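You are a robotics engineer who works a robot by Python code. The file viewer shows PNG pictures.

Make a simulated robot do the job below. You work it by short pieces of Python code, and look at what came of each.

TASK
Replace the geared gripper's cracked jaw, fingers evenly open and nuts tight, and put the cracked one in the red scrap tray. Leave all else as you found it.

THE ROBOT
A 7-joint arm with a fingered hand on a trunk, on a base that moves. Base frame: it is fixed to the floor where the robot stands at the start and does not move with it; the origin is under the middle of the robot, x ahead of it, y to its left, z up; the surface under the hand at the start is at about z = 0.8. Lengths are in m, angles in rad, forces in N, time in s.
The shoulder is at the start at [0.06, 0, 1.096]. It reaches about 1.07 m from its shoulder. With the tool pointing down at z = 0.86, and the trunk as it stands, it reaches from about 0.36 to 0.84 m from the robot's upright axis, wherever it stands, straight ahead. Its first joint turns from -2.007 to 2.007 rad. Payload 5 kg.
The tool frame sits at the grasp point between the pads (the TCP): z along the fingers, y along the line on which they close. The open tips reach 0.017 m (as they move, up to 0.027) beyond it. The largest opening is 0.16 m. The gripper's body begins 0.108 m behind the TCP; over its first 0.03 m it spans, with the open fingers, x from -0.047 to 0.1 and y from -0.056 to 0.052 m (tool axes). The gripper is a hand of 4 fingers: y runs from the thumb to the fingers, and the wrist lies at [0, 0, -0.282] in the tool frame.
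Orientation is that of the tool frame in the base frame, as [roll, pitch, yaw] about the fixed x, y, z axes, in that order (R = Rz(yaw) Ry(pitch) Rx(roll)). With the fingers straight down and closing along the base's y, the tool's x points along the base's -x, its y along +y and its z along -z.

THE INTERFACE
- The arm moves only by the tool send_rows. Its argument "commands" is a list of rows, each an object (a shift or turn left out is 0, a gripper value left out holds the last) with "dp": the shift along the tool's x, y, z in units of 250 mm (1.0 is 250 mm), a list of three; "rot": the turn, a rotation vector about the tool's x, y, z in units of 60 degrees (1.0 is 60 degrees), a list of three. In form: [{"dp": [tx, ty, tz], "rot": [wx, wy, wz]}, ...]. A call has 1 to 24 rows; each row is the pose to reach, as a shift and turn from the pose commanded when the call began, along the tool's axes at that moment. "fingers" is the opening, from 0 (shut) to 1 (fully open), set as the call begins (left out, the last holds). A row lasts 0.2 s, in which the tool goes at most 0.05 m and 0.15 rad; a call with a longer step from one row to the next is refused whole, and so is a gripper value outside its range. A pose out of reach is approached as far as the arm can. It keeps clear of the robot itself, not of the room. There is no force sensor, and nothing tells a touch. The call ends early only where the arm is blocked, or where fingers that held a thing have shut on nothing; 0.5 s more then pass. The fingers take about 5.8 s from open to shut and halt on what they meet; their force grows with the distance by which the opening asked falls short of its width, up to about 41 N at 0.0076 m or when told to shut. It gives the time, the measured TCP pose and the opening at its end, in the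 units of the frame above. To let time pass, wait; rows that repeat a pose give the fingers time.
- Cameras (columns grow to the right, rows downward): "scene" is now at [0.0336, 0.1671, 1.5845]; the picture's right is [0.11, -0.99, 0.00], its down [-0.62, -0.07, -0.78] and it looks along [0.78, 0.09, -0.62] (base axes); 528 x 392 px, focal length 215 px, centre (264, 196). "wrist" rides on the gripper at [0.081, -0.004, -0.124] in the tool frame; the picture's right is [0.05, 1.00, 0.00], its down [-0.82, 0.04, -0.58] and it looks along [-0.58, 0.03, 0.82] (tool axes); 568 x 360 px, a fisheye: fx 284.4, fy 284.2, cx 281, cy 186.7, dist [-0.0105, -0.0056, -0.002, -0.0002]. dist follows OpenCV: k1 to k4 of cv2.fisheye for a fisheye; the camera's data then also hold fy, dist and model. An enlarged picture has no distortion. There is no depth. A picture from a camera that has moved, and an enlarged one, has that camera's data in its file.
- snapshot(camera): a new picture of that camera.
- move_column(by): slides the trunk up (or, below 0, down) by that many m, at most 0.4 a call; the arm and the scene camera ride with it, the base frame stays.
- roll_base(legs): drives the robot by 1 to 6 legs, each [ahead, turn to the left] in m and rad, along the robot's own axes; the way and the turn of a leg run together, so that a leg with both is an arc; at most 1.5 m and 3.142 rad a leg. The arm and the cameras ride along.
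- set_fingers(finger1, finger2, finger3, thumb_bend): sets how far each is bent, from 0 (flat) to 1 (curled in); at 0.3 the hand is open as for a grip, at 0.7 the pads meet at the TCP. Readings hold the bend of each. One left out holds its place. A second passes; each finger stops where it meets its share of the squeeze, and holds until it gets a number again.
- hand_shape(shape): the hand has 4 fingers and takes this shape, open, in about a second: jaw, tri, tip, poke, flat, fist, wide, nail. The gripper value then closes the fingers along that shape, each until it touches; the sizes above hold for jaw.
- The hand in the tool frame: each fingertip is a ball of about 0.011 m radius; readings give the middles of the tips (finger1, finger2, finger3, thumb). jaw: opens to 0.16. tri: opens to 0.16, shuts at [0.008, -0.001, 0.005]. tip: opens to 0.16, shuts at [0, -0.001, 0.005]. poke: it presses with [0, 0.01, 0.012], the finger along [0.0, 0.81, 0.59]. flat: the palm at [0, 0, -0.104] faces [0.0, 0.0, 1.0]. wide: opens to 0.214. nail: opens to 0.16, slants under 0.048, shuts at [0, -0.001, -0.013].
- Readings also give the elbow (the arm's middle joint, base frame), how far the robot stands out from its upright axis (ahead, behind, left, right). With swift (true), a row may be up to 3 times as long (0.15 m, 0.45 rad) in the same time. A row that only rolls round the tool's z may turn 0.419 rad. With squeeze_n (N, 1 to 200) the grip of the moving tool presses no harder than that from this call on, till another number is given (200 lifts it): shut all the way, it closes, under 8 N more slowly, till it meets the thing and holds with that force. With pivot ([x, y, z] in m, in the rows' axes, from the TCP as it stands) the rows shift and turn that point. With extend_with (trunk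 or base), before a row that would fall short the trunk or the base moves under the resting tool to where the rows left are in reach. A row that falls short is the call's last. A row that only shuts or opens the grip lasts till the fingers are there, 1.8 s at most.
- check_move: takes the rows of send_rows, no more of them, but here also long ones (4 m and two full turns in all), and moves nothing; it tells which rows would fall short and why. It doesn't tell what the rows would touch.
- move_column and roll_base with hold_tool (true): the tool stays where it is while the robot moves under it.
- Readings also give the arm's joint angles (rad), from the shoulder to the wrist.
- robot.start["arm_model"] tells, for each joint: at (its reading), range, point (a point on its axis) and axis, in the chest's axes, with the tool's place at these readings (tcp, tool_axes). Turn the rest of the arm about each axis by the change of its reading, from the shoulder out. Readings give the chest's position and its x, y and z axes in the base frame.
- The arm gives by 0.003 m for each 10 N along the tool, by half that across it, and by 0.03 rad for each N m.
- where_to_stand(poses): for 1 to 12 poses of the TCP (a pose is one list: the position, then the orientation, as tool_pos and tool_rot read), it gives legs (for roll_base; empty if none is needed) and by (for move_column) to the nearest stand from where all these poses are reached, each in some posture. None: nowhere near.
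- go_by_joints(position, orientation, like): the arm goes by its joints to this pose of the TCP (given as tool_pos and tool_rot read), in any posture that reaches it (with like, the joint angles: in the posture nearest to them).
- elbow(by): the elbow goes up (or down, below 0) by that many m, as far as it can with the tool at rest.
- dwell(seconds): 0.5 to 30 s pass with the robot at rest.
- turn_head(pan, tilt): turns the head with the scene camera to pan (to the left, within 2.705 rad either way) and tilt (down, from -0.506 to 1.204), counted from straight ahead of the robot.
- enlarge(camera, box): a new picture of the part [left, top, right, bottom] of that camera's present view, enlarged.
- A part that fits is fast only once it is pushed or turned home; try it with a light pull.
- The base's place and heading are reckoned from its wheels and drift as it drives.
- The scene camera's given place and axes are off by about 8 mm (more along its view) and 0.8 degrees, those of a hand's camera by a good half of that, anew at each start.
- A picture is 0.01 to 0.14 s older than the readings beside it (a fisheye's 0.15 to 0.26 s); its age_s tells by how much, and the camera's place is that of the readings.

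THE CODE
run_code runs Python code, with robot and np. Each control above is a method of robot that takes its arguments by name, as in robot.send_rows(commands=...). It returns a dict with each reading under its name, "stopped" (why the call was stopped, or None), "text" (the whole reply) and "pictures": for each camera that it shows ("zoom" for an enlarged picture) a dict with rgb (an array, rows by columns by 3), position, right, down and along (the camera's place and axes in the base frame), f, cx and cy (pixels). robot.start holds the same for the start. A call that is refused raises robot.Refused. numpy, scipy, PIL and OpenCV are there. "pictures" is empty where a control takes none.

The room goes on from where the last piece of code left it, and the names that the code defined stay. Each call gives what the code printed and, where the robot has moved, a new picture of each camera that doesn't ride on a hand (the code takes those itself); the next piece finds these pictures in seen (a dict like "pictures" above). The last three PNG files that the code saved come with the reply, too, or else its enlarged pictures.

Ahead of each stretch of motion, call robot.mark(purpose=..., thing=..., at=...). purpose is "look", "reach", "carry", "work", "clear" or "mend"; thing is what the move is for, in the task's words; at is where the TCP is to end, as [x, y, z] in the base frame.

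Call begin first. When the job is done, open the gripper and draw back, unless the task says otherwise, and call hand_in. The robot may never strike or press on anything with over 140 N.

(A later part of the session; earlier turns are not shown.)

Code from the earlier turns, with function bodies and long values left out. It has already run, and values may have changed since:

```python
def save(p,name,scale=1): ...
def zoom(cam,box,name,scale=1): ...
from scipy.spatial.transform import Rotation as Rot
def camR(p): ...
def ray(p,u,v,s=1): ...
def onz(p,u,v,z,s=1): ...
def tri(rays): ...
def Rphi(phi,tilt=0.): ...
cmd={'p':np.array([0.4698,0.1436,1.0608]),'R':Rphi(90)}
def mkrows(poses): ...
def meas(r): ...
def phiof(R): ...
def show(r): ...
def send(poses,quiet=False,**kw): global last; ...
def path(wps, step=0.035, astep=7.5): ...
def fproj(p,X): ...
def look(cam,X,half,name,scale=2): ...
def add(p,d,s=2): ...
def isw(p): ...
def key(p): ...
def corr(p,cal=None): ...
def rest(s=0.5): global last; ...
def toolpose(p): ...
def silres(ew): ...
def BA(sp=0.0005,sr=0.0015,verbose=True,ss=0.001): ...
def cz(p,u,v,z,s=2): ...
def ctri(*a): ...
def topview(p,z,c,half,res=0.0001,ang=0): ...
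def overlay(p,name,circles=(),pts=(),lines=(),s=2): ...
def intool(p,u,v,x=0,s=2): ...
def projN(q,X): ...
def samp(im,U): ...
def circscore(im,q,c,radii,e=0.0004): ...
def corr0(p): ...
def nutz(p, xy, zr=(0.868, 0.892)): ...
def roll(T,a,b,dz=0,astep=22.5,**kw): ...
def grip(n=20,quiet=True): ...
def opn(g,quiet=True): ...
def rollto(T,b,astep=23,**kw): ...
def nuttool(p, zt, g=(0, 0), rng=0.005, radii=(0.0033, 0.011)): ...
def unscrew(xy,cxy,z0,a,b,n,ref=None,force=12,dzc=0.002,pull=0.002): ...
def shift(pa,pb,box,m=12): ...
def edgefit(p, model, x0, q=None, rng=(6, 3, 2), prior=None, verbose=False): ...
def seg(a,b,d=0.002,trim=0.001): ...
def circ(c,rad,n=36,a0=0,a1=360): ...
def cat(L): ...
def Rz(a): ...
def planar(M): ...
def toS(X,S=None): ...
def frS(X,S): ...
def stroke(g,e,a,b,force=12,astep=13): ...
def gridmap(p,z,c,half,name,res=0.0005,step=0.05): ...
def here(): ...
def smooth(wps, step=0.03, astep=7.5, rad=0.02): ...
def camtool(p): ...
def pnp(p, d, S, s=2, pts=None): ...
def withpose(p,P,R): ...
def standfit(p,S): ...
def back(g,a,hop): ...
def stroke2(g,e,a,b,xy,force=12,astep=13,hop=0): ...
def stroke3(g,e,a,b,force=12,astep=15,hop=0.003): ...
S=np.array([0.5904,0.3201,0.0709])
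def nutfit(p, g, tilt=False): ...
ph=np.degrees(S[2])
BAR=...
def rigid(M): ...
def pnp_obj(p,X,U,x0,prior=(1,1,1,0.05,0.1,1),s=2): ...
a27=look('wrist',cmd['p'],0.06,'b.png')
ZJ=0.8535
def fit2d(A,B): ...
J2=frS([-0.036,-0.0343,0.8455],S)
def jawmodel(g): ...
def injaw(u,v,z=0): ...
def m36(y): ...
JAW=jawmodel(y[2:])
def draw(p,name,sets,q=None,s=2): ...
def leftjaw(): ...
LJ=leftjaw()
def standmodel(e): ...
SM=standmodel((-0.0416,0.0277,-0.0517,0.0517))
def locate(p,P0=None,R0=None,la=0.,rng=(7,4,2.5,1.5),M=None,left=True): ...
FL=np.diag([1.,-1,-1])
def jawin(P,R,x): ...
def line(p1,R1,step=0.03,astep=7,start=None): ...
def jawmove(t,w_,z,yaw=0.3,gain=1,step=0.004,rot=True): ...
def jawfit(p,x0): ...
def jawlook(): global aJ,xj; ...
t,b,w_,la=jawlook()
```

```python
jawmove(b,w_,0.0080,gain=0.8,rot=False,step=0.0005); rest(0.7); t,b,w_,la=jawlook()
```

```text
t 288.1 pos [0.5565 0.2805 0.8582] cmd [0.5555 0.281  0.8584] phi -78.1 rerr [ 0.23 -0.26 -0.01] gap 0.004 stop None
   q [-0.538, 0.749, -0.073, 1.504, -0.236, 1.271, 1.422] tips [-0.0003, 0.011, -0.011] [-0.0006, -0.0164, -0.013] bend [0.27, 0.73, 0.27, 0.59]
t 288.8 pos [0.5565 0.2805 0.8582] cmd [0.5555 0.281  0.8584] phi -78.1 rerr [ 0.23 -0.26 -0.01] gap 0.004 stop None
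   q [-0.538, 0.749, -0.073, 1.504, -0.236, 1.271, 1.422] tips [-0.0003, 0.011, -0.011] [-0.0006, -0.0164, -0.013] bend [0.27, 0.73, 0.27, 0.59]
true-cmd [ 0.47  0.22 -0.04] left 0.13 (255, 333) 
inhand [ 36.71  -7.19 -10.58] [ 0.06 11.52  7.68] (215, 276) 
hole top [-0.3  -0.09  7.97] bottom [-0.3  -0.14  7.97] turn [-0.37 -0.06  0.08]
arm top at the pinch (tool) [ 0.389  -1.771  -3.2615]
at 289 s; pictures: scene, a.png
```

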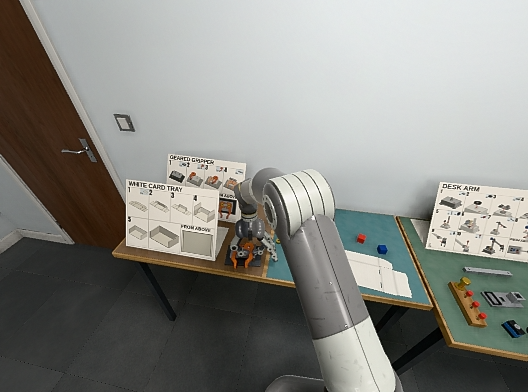

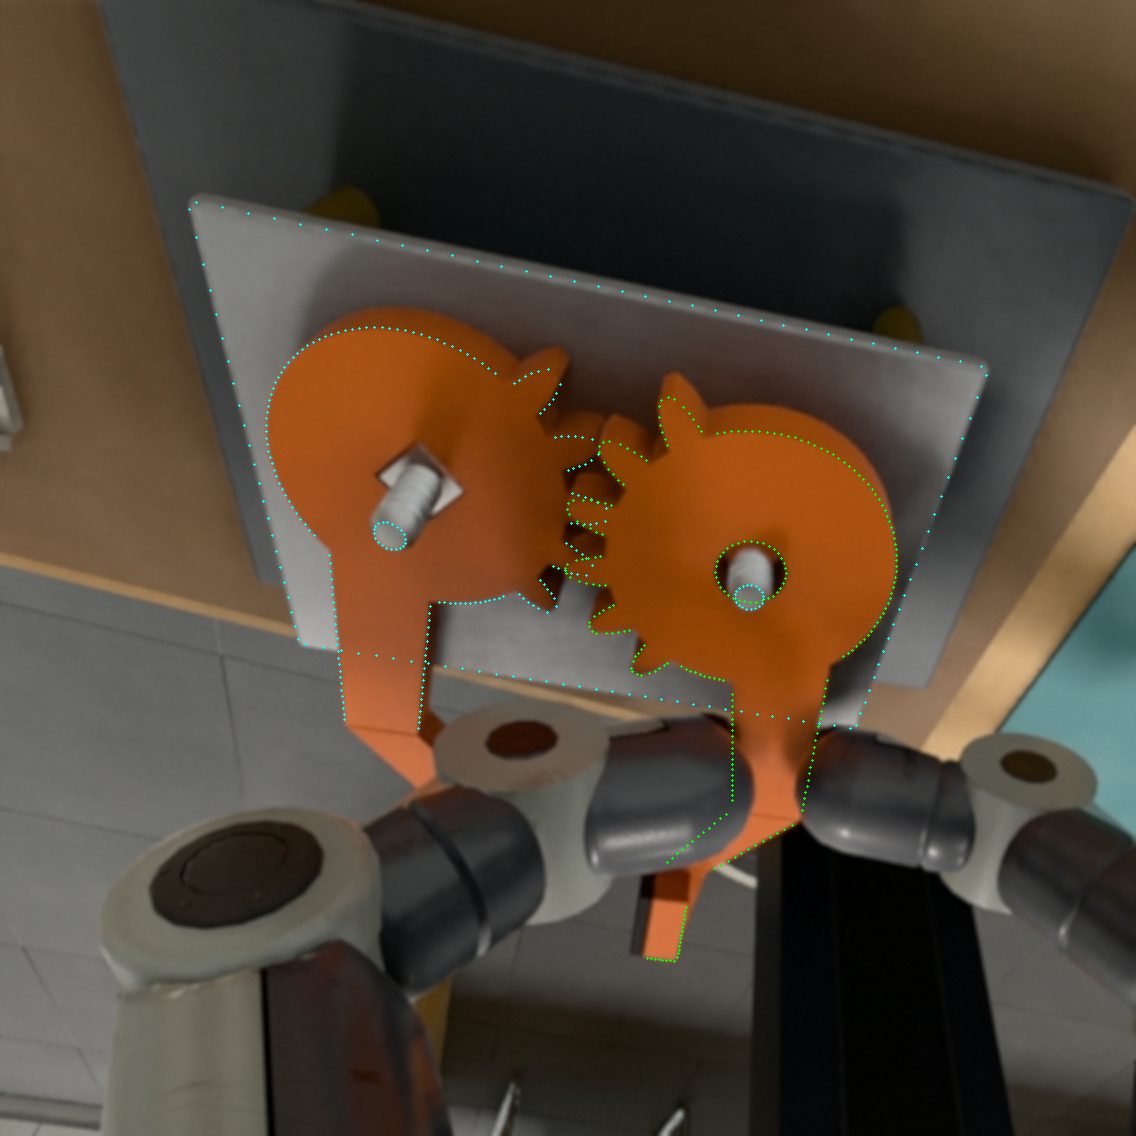

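```python
robot.mark(purpose='clear',thing='new jaw',at=cmd['p'].tolist())
opn(0.02,False); rest()
aJ=look('wrist',[0.572,0.305,0.858],0.066,'a.png')
g10=zoom('scene',[224,238,266,270],'c.png',2)
P,R,la,ok,X=locate(aJ)
x0=np.r_[R.T@(frS([0,-0.024,ZJ],S)-P),Rot.from_matrix(R.T@Rz(S[2])@FL).as_rotvec()]
xx,ok2=jawfit(aJ,x0); t,b,w_=jawin(P,R,xx); print(ok,ok2,t*1000,np.degrees(w_),np.degrees(la))
```

```text
t 290.3 pos [0.5565 0.2805 0.8583] cmd [0.5555 0.281  0.8584] phi -78.1 rerr [ 0.23 -0.26 -0.01] gap 0.0204 stop None
   q [-0.538, 0.749, -0.073, 1.504, -0.236, 1.271, 1.422] tips [-0.0006, 0.0214, -0.012] [-0.0004, -0.0234, -0.0136] bend [0.01, 0.7, 0.03, 0.55]
t 290.8 pos [0.5565 0.2805 0.8583] cmd [0.5555 0.281  0.8584] phi -78.1 rerr [ 0.23 -0.26 -0.01] gap 0.0207 stop None
   q [-0.538, 0.749, -0.073, 1.504, -0.236, 1.271, 1.422] tips [-0.0006, 0.0214, -0.012] [-0.0004, -0.0234, -0.0136] bend [0.02, 0.7, 0.01, 0.55]
(276, 333) (246, 276) [-0.4529 -0.0603 -1.0466] [-0.1316  0.3538  1.262 ] 0.2335143654614322
at 291 s; pictures: scene, a.png, c.png
```

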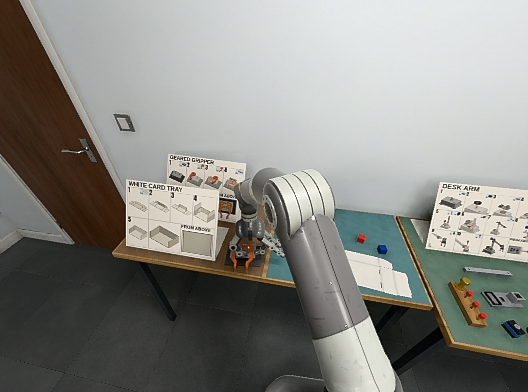

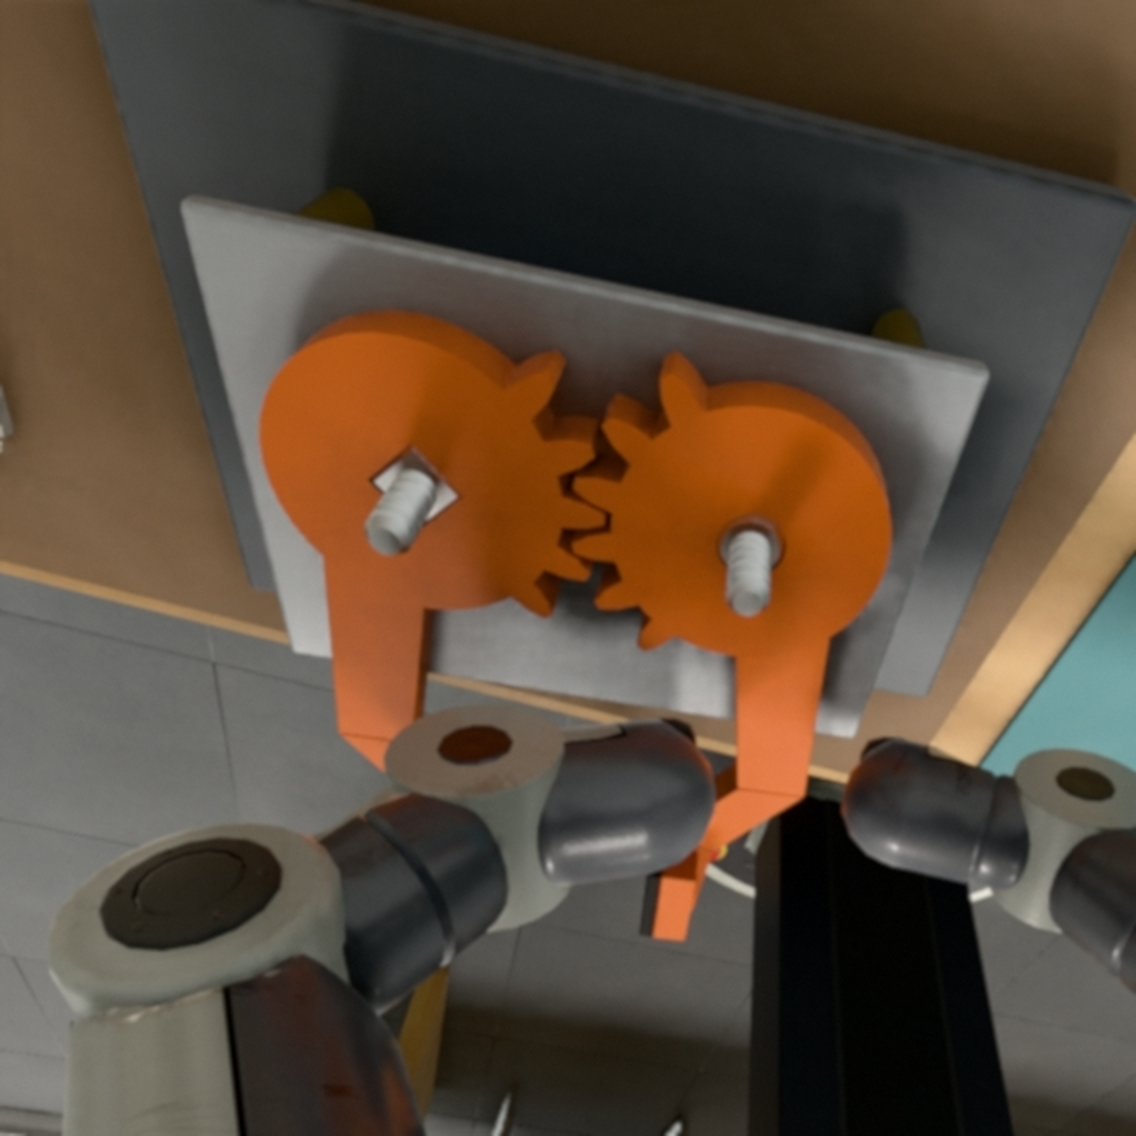

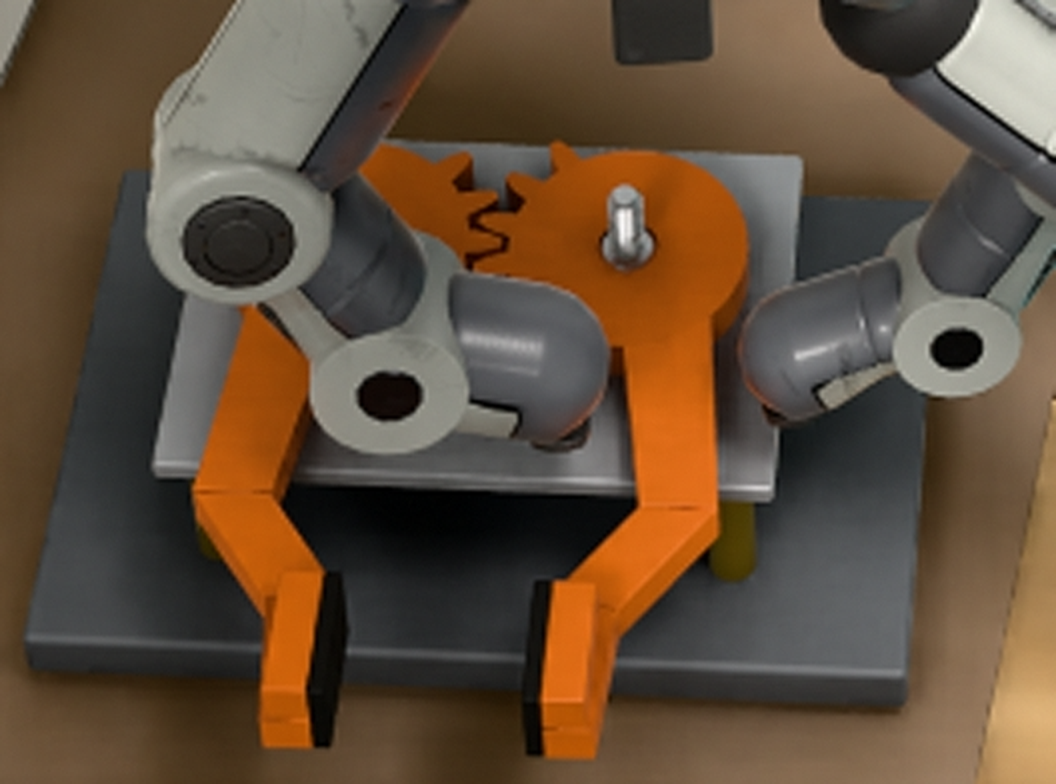

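```python
tl=np.degrees(Rot.from_matrix(Rphi(phiof(cmd['R'])).T@cmd['R']).as_rotvec()); print(tl)
xb,ok=edgefit(a27,rigid(BAR),(0,-0.001,-0.0036,0,0,0),camtool(a27),rng=(4,3,2),prior=(1,1,1,0.01,0.01,1)); P,R=toolpose(a27); Bp=P+R@xb[:3]; print(xb,ok,Bp)
robot.mark(purpose='reach',thing='bar over the jaws',at=[Bp[0],Bp[1],0.802])
h=(*here(),tl[1])
r=send(smooth([h,(h[0]+0.002,h[1],0.895,-68,-8),(Bp[0],Bp[1]-0.002,0.885,ph,0),(Bp[0],Bp[1],0.82,ph,0)],0.025,8.3),fingers=0.028/0.16)
rest()
a40=look('wrist',Bp,0.06,'a.png')
def barfit(p,x0,pr=(0.01,0.01)):
    best=None
    for dx in (0,-0.0015,0.0015,-0.003,0.003):
        for dy in (0,-0.0015,0.0015):
            x,ok=edgefit(p,rigid(BAR),np.array(x0)+[dx,dy,0,0,0,0],camtool(p),rng=(5,3,1.5),prior=(1,1,1,*pr,1))
            if best is None or ok[0]>best[1][0]: best=(x,ok)
    return best
P,R=toolpose(a40); xb,ok=barfit(a40,np.r_[R.T@(Bp-P),0,0,0]); print(xb,ok); draw(a40,'a.png',[rigid(BAR)(xb)[0]])
g11=zoom('scene',[224,238,266,270],'c.png',2); print(standfit(g11,S))
```

```text
[ -0.0264 -11.4163   0.0026]
[-0.     -0.001  -0.004   0.0019  0.0089  0.0001] (133, 152) [0.7243 0.2949 0.8102]
t 294.1 pos [0.7235 0.2955 0.8195] cmd [0.7243 0.2949 0.82  ] phi 3.9 rerr [-0.16 -0.16 -0.21] gap 0.0273 stop None
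   q [-0.34, 1.079, 0.166, 0.97, -0.531, 1.3, 0.063] tips [-0.0002, 0.0254, -0.0122] [0.0001, -0.027, -0.014] bend [0.03, 0.68, 0.01, 0.53]
t 294.6 pos [0.7247 0.2947 0.8193] cmd [0.7243 0.2949 0.82  ] phi 3.9 rerr [-0.16 -0.16 -0.21] gap 0.0273 stop None
   q [-0.34, 1.08, 0.168, 0.97, -0.529, 1.299, 0.063] tips [-0.0002, 0.0254, -0.0122] [0.0001, -0.027, -0.014] bend [0.03, 0.68, 0.01, 0.53]
[ 0.0005 -0.0008  0.0093  0.0044  0.0099 -0.0012] (149, 152)
(array([0.5904, 0.3198, 0.0674]), (171, 291))
at 295 s; pictures: scene, a.png, c.png
```

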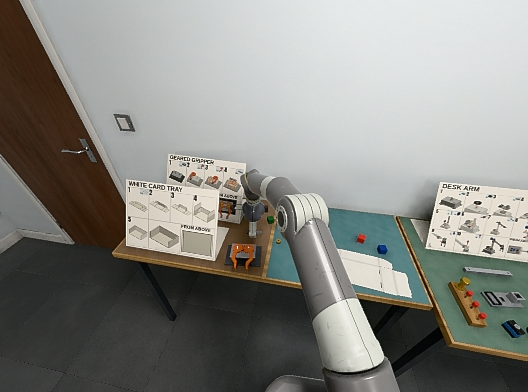

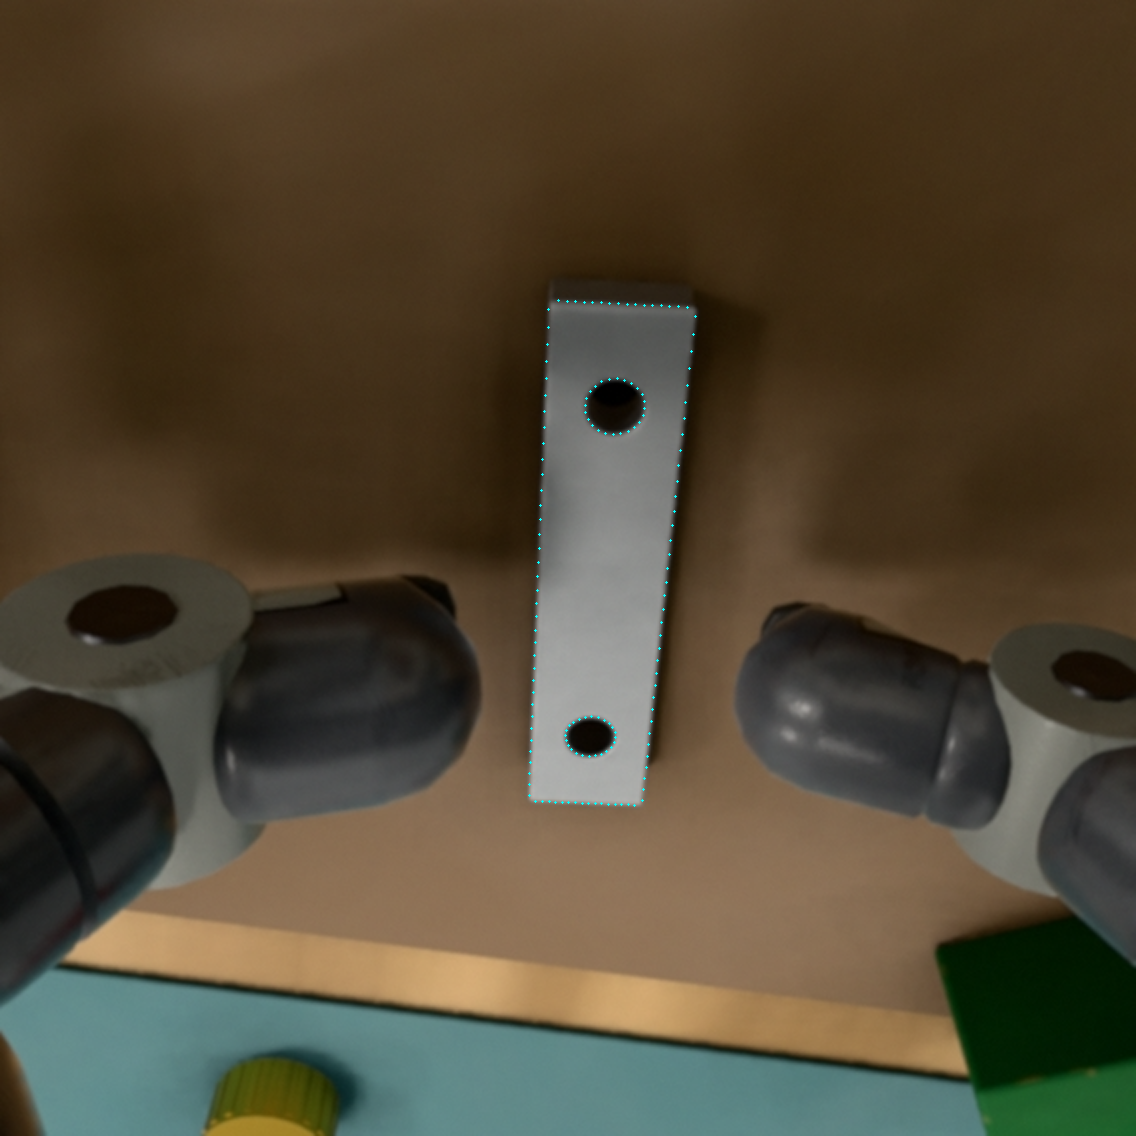

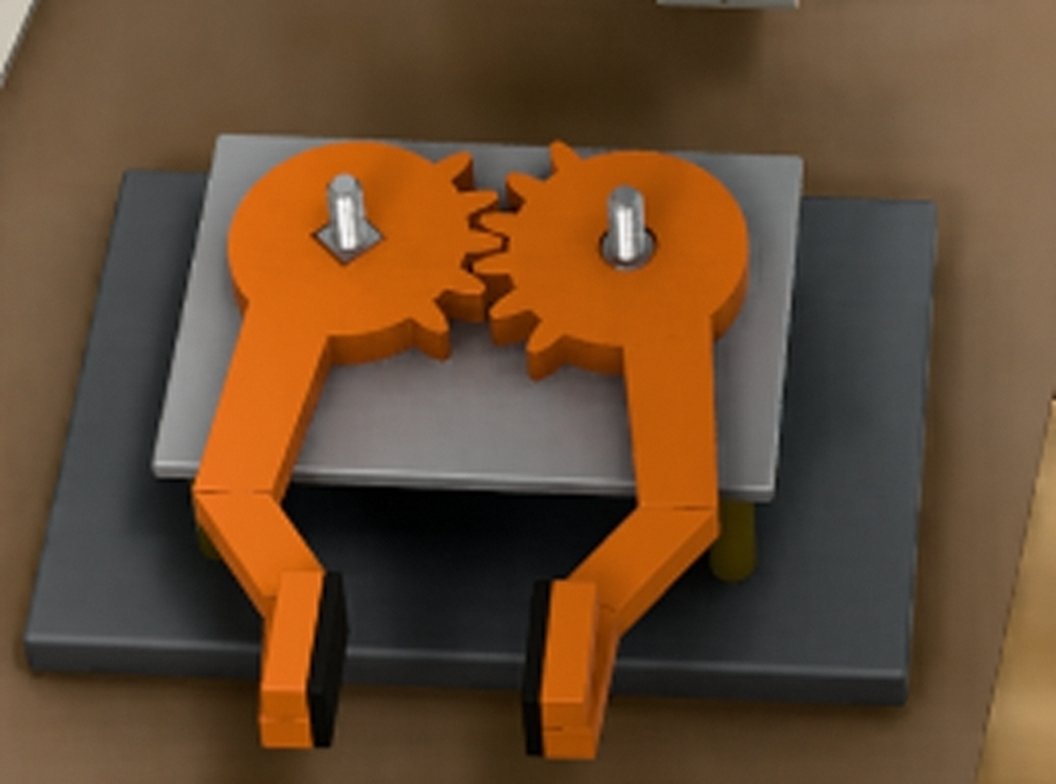

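```python
tg=cmd['p']+cmd['R']@(xb[:3]+[0,0.0005,0.0085])
r=send(path([here(),(*tg,ph)],0.0045),quiet=True)
r=grip(10,False)
robot.mark(purpose='carry',thing='bar over the jaws',at=[S[0],S[1],0.858])
h=here(); up=(h[0],h[1],h[2]+0.014,ph)
r=send(path([h,up],0.005)+smooth([up,(h[0],h[1],0.895,ph),(S[0],S[1],0.90,ph),(S[0],S[1],0.8785,ph)],0.02))
rest()
def rightjaw(yaw): return (JAW[0]@FL)@Rz(yaw).T+[0,-0.024,ZJ],(JAW[1]@FL)@Rz(yaw).T
RJ=rightjaw(np.radians(1.26)); LJs=(LJ[0]@Rz(0.004).T+[0,0.024,ZJ],LJ[1]@Rz(0.004).T)
def sub(M,m): return M[0][m],M[1][m]
ALL=cat([SM,RJ,LJs]); ALL=sub(ALL,(np.abs(ALL[0][:,0])>0.011)|(ALL[0][:,1]>0.04))
def barlook():
    global xb,aB
    aB=look('wrist',[0.585,0.325,0.5*(cmd['p'][2]+0.855)],0.062,'a.png')
    P,R,la,ok,X=locate(aB,M=ALL,left=False); xb,ok2=barfit(aB,xb,(0.03,0.1))
    Rb=Rz(S[2]).T@R@Rot.from_rotvec(xb[3:]).as_matrix(); top=toS(P+R@xb[:3],S); bot=top+Rb@[0,0,0.008]; w_=Rot.from_matrix(Rb@Rphi(0).T).as_rotvec()
    print('true-cmd',((P-cmd['p'])*1000).round(2),ok,'\ninhand',(xb[:3]*1000).round(2),np.degrees(xb[3:]).round(2),ok2,'\ntop',(top*1000).round(2),'bottom',(bot*1000).round(2),'turn',np.degrees(w_).round(2))
    draw(aB,'a.png',[X,rigid(BAR)(xb)[0]]); return top,bot,w_
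xb=np.array([0,-0.001,-0.004,0,0,0]); t,b,w_=barlook()
g12=zoom('scene',[224,238,266,270],'c.png',2)
```

```text
t 297.3 pos [0.7252 0.295  0.8045] cmd [0.724  0.2954 0.8022] phi 4.0 rerr [ 0.08 -0.32 -0.1 ] gap 0.0099 stop None
   q [-0.34, 1.1, 0.166, 0.976, -0.522, 1.264, 0.079] tips [0.0, 0.014, -0.0119] [-0.0004, -0.0195, -0.0141] bend [0.08, 0.73, 0.06, 0.58]
t 301.0 pos [0.5895 0.3185 0.877 ] cmd [0.5904 0.3201 0.8785] phi 3.9 rerr [-0.07  0.2  -0.21] gap 0.0062 stop None
   q [-0.386, 0.717, 0.223, 1.508, -0.478, 1.101, 0.297] tips [0.0001, 0.0131, -0.0105] [0.0005, -0.0185, -0.0133] bend [0.27, 0.73, 0.26, 0.58]
t 301.5 pos [0.5896 0.3185 0.8771] cmd [0.5904 0.3201 0.8785] phi 3.9 rerr [-0.07  0.2  -0.21] gap 0.0062 stop None
   q [-0.386, 0.717, 0.223, 1.508, -0.478, 1.101, 0.297] tips [0.0001, 0.0131, -0.0105] [0.0005, -0.0185, -0.0133] bend [0.27, 0.73, 0.26, 0.58]
true-cmd [-0.31 -1.46 -1.4 ] (230, 435) 
inhand [-0.05 -1.95 -3.63] [0.06 0.24 0.07] (128, 152) 
top [ -2.31  -1.46 880.75] bottom [ -2.43  -1.47 872.75] turn [-0.07  0.8  -0.31]
at 302 s; pictures: scene, a.png, c.png
```

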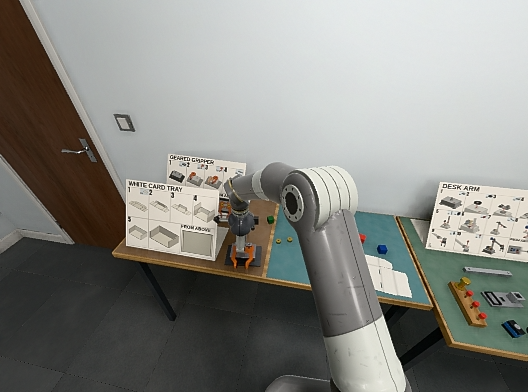

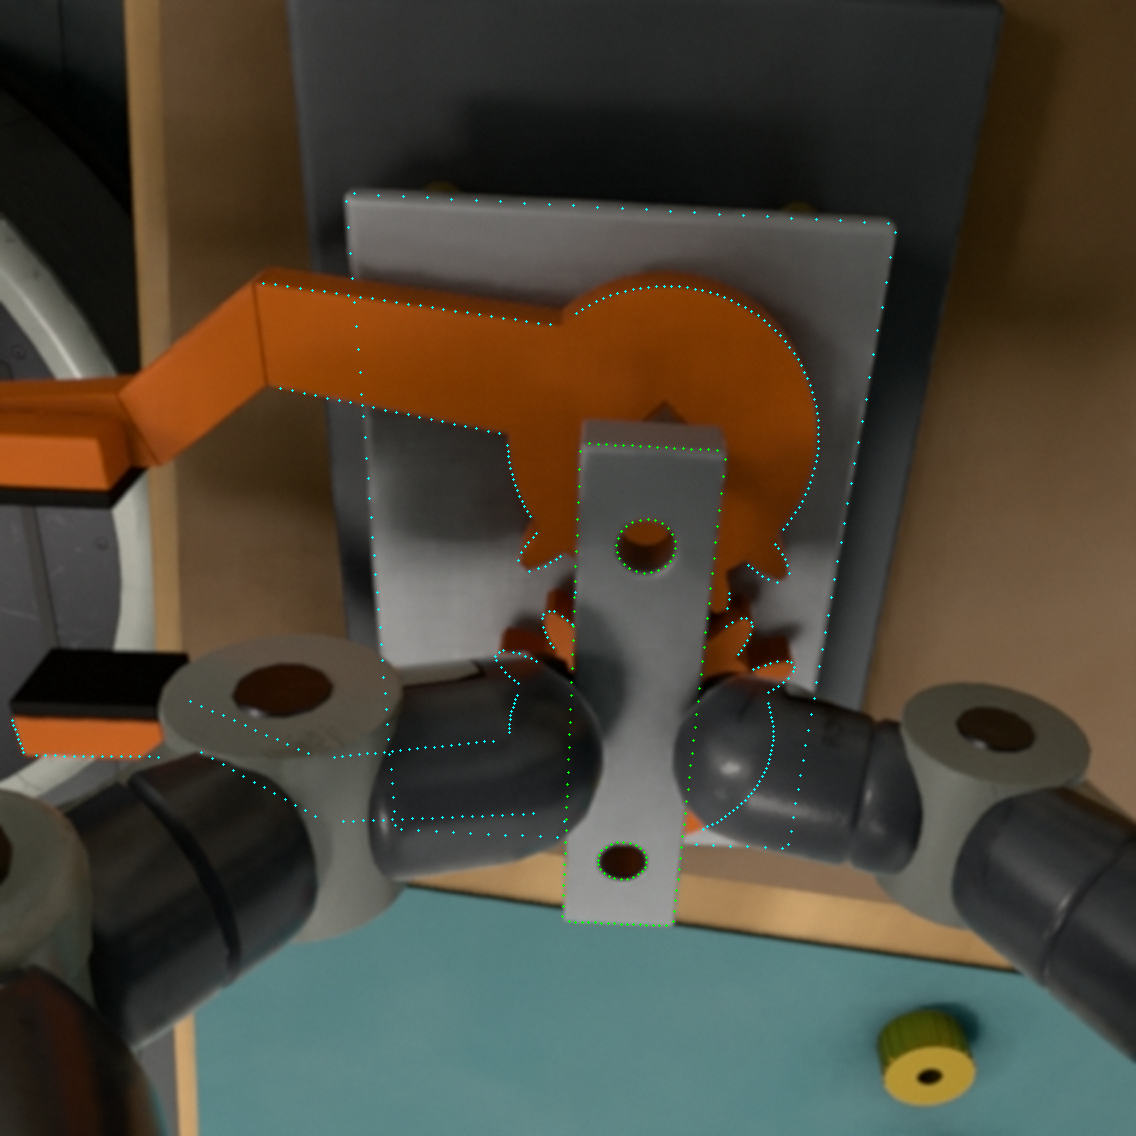

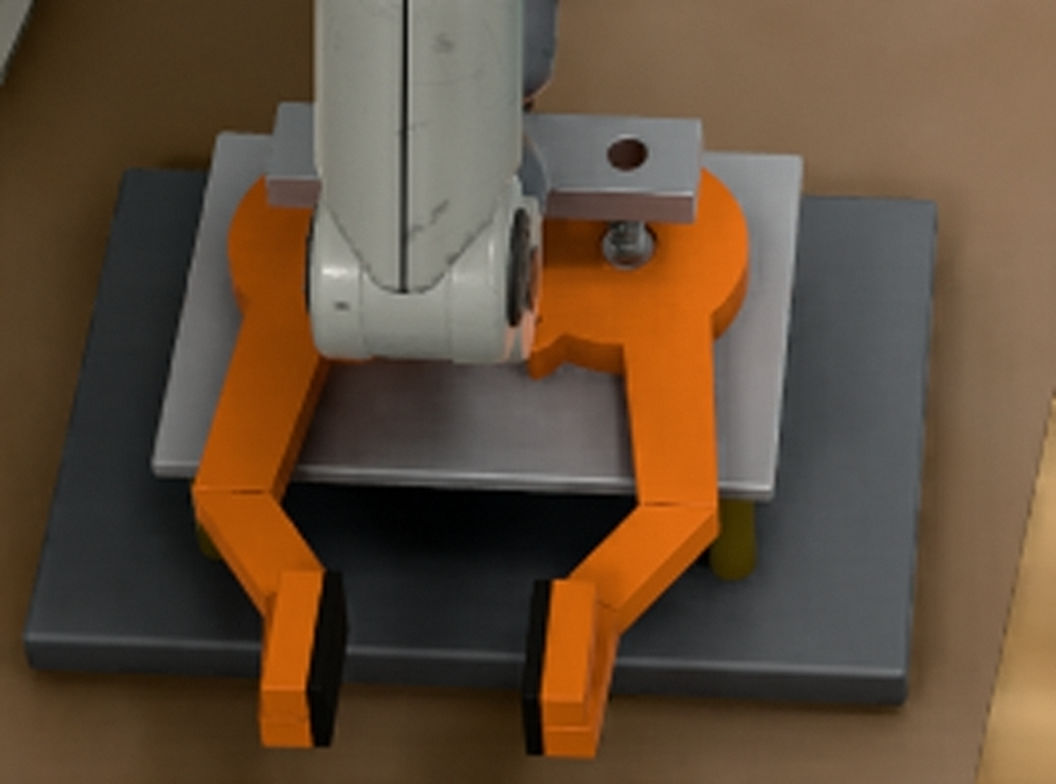

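```python
def barmove(b,w_,z,gain=1,step=0.0015,rot=False):
    dp=Rz(S[2])@np.array([-b[0]*gain,-b[1]*gain,z-b[2]]); R1=Rz(-w_[2] if rot else 0)@cmd['R']
    return send(line(cmd['p']+dp,R1,step))
barmove(b,w_,0.8695,gain=0.85,rot=True); rest(); t,b,w_=barlook()
```

```text
t 302.6 pos [0.5919 0.3212 0.8755] cmd [0.5924 0.3215 0.8752] phi 4.3 rerr [-0.1  -0.21 -0.07] gap 0.0062 stop None
   q [-0.391, 0.726, 0.223, 1.503, -0.482, 1.089, 0.3] tips [0.0001, 0.0131, -0.0105] [0.0005, -0.0185, -0.0133] bend [0.27, 0.73, 0.26, 0.58]
t 303.1 pos [0.592  0.3213 0.8755] cmd [0.5924 0.3215 0.8752] phi 4.3 rerr [-0.1  -0.21 -0.07] gap 0.0062 stop None
   q [-0.391, 0.726, 0.223, 1.503, -0.482, 1.089, 0.3] tips [0.0001, 0.0131, -0.0105] [0.0005, -0.0185, -0.0133] bend [0.27, 0.73, 0.26, 0.58]
true-cmd [-0.24  0.12 -1.21] (226, 435) 
inhand [-0.16 -1.9  -3.61] [ 2.36 -0.09  0.09] (124, 152) 
top [ -0.06   1.23 877.65] bottom [ -0.4    1.19 869.66] turn [-0.28  2.45  0.18]
at 303 s; pictures: scene, a.png
```

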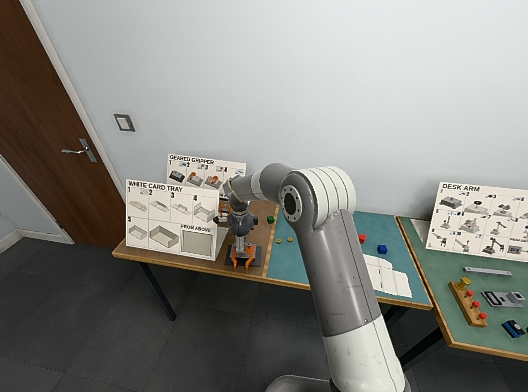

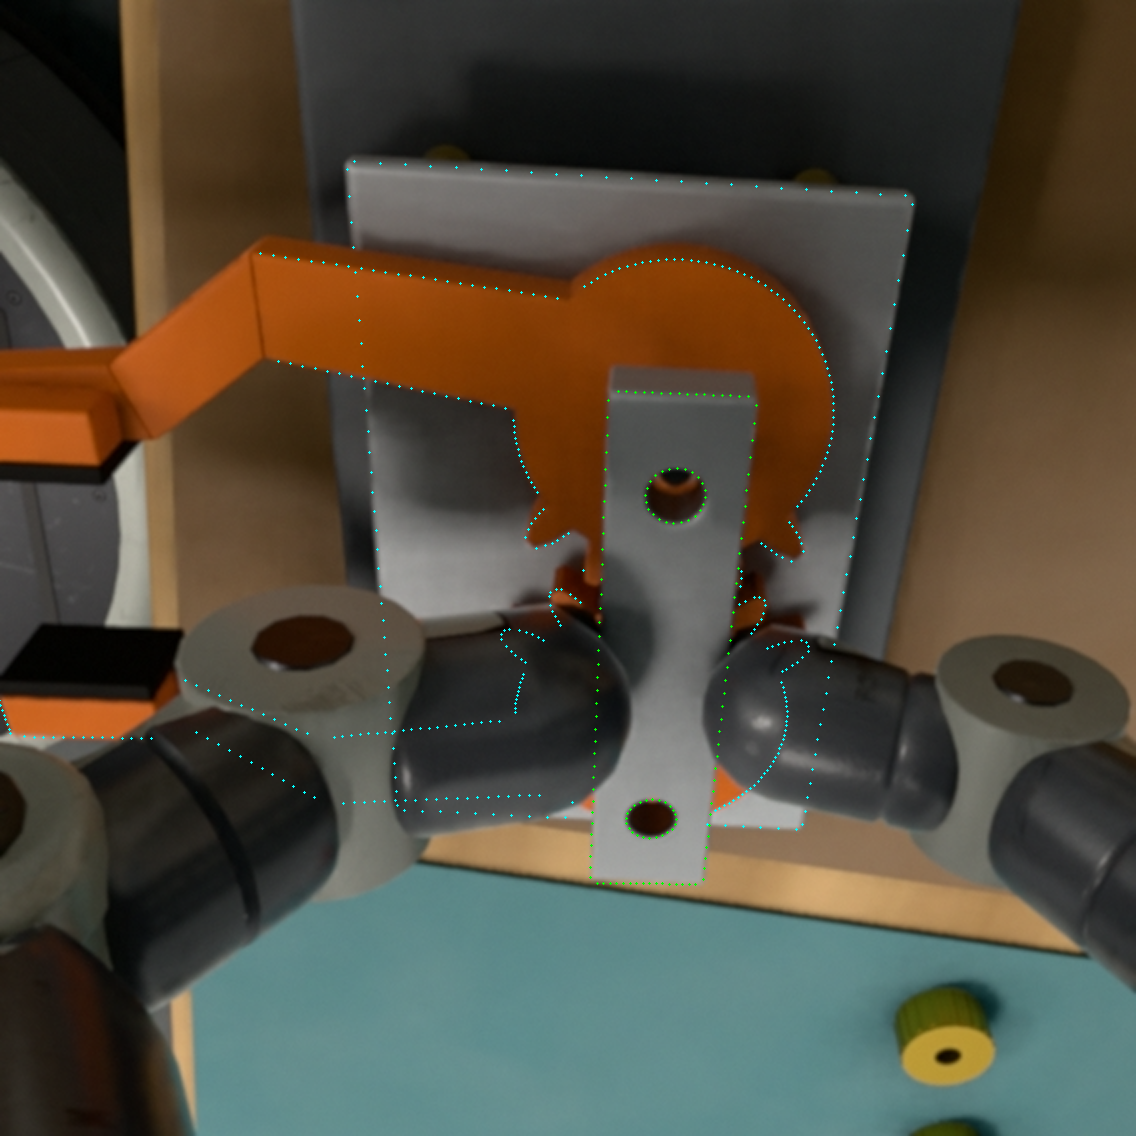

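```python
p1=cmd['p']+Rz(S[2])@[0.0001,-0.0009,-0.0005]
r=send([(p1,cmd['R'])]+line(p1+[0,0,-0.0035],cmd['R'],0.0012,start=(p1,cmd['R']))); rest(); xb[3]=0; t,b,w_=barlook()
g12=zoom('scene',[224,238,266,270],'c.png',2)
```

```text
t 304.1 pos [0.5922 0.3208 0.8708] cmd [0.5925 0.3206 0.8712] phi 4.3 rerr [-0.1  -0.21 -0.07] gap 0.0063 stop None
   q [-0.389, 0.73, 0.222, 1.504, -0.482, 1.082, 0.302] tips [0.0001, 0.0131, -0.0105] [0.0005, -0.0185, -0.0133] bend [0.27, 0.73, 0.26, 0.58]
t 304.6 pos [0.5922 0.3208 0.8707] cmd [0.5925 0.3206 0.8712] phi 4.3 rerr [-0.1  -0.21 -0.07] gap 0.0063 stop None
   q [-0.389, 0.73, 0.222, 1.504, -0.482, 1.082, 0.3] tips [0.0001, 0.0131, -0.0105] [0.0005, -0.0185, -0.0133] bend [0.27, 0.73, 0.26, 0.58]
true-cmd [ 0.07 -0.03 -0.2 ] (223, 435) 
inhand [-0.18 -1.91 -3.45] [ 1.1  -0.    0.03] (126, 152) 
top [  0.33   0.13 874.51] bottom [  0.17   0.11 866.51] turn [-0.14  1.19  0.18]
at 305 s; pictures: scene, a.png, c.png
```

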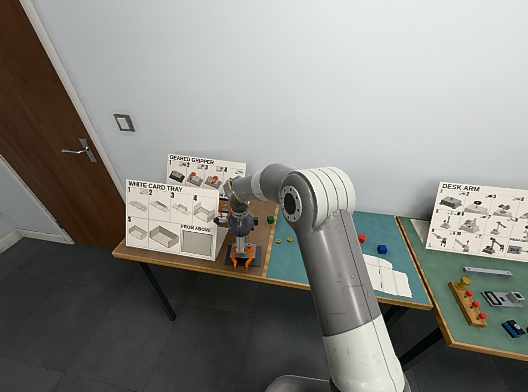

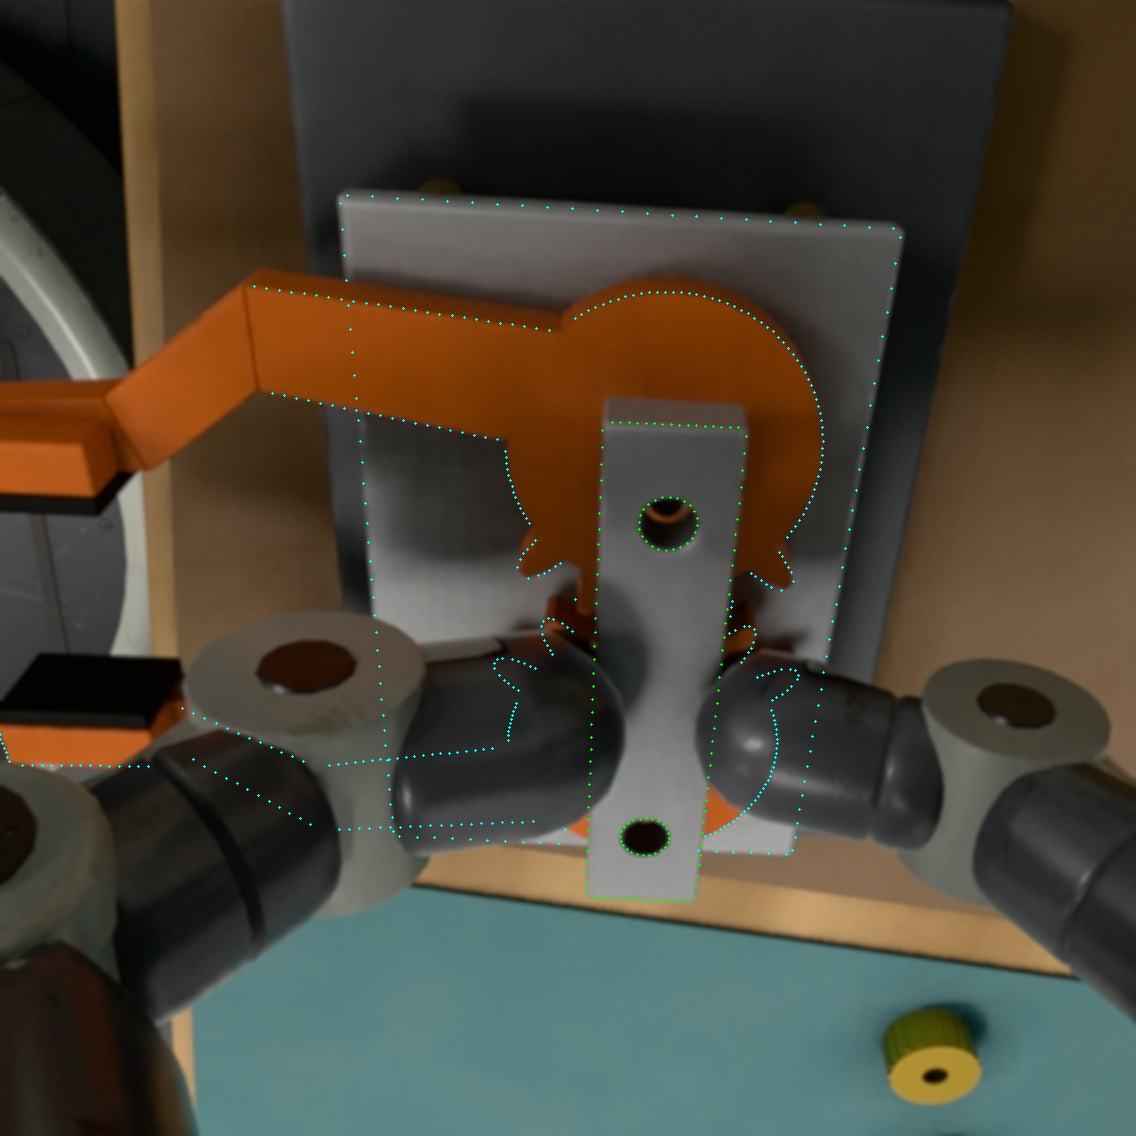

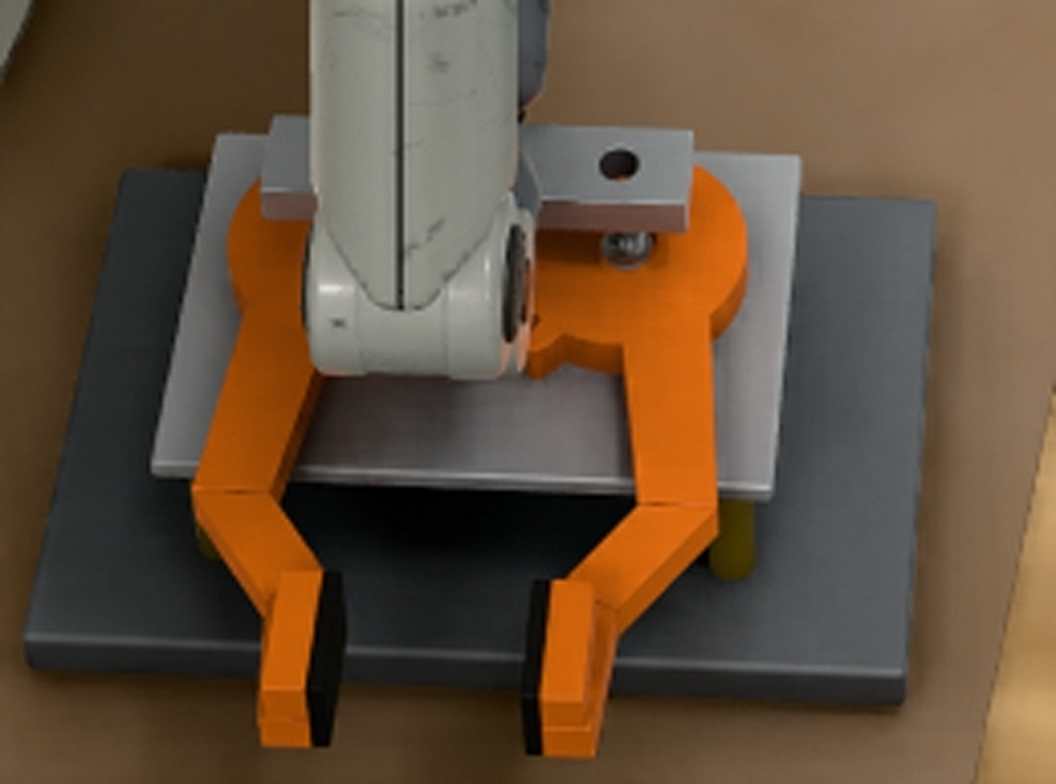

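```python
r=send(line(cmd['p']+[-0.0001,0,-0.0130],cmd['R'],0.002)); rest(); t,b,w_=barlook()
assert t[2]<0.865
robot.mark(purpose='clear',thing='bar over the jaws',at=[S[0],S[1],0.89])
opn(0.028,False)
a41=look('wrist',[0.585,0.325,0.858],0.062,'b.png')
g13=zoom('scene',[224,238,266,270],'c.png',2)
```

```text
t 306.2 pos [0.592  0.3208 0.8587] cmd [0.5924 0.3206 0.8582] phi 4.3 rerr [-0.1  -0.21 -0.07] gap 0.0063 stop None
   q [-0.391, 0.747, 0.22, 1.513, -0.476, 1.052, 0.314] tips [0.0001, 0.0141, -0.0108] [0.0005, -0.0185, -0.0133] bend [0.27, 0.73, 0.26, 0.59]
t 306.7 pos [0.592  0.3208 0.8588] cmd [0.5924 0.3206 0.8582] phi 4.3 rerr [-0.1  -0.21 -0.07] gap 0.0063 stop None
   q [-0.391, 0.747, 0.22, 1.513, -0.476, 1.052, 0.314] tips [0.0001, 0.0141, -0.0108] [0.0005, -0.0185, -0.0133] bend [0.27, 0.73, 0.26, 0.59]
true-cmd [-0.74 -0.08 -0.36] (225, 435) 
inhand [ 0.06 -1.76 -3.71] [0.09 0.27 0.12] (106, 152) 
top [ -0.42   0.4  861.61] bottom [ -0.48   0.4  853.61] turn [-0.01  0.41  0.1 ]
t 308.3 pos [0.592  0.3205 0.8582] cmd [0.5924 0.3206 0.8582] phi 4.3 rerr [-0.1  -0.21 -0.07] gap 0.0285 stop None
   q [-0.391, 0.747, 0.22, 1.513, -0.476, 1.051, 0.314] tips [0.0006, 0.0252, -0.0113] [0.0001, -0.0278, -0.014] bend [0.02, 0.68, 0.02, 0.53]
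at 308 s; pictures: scene, a.png, b.png, c.png
```

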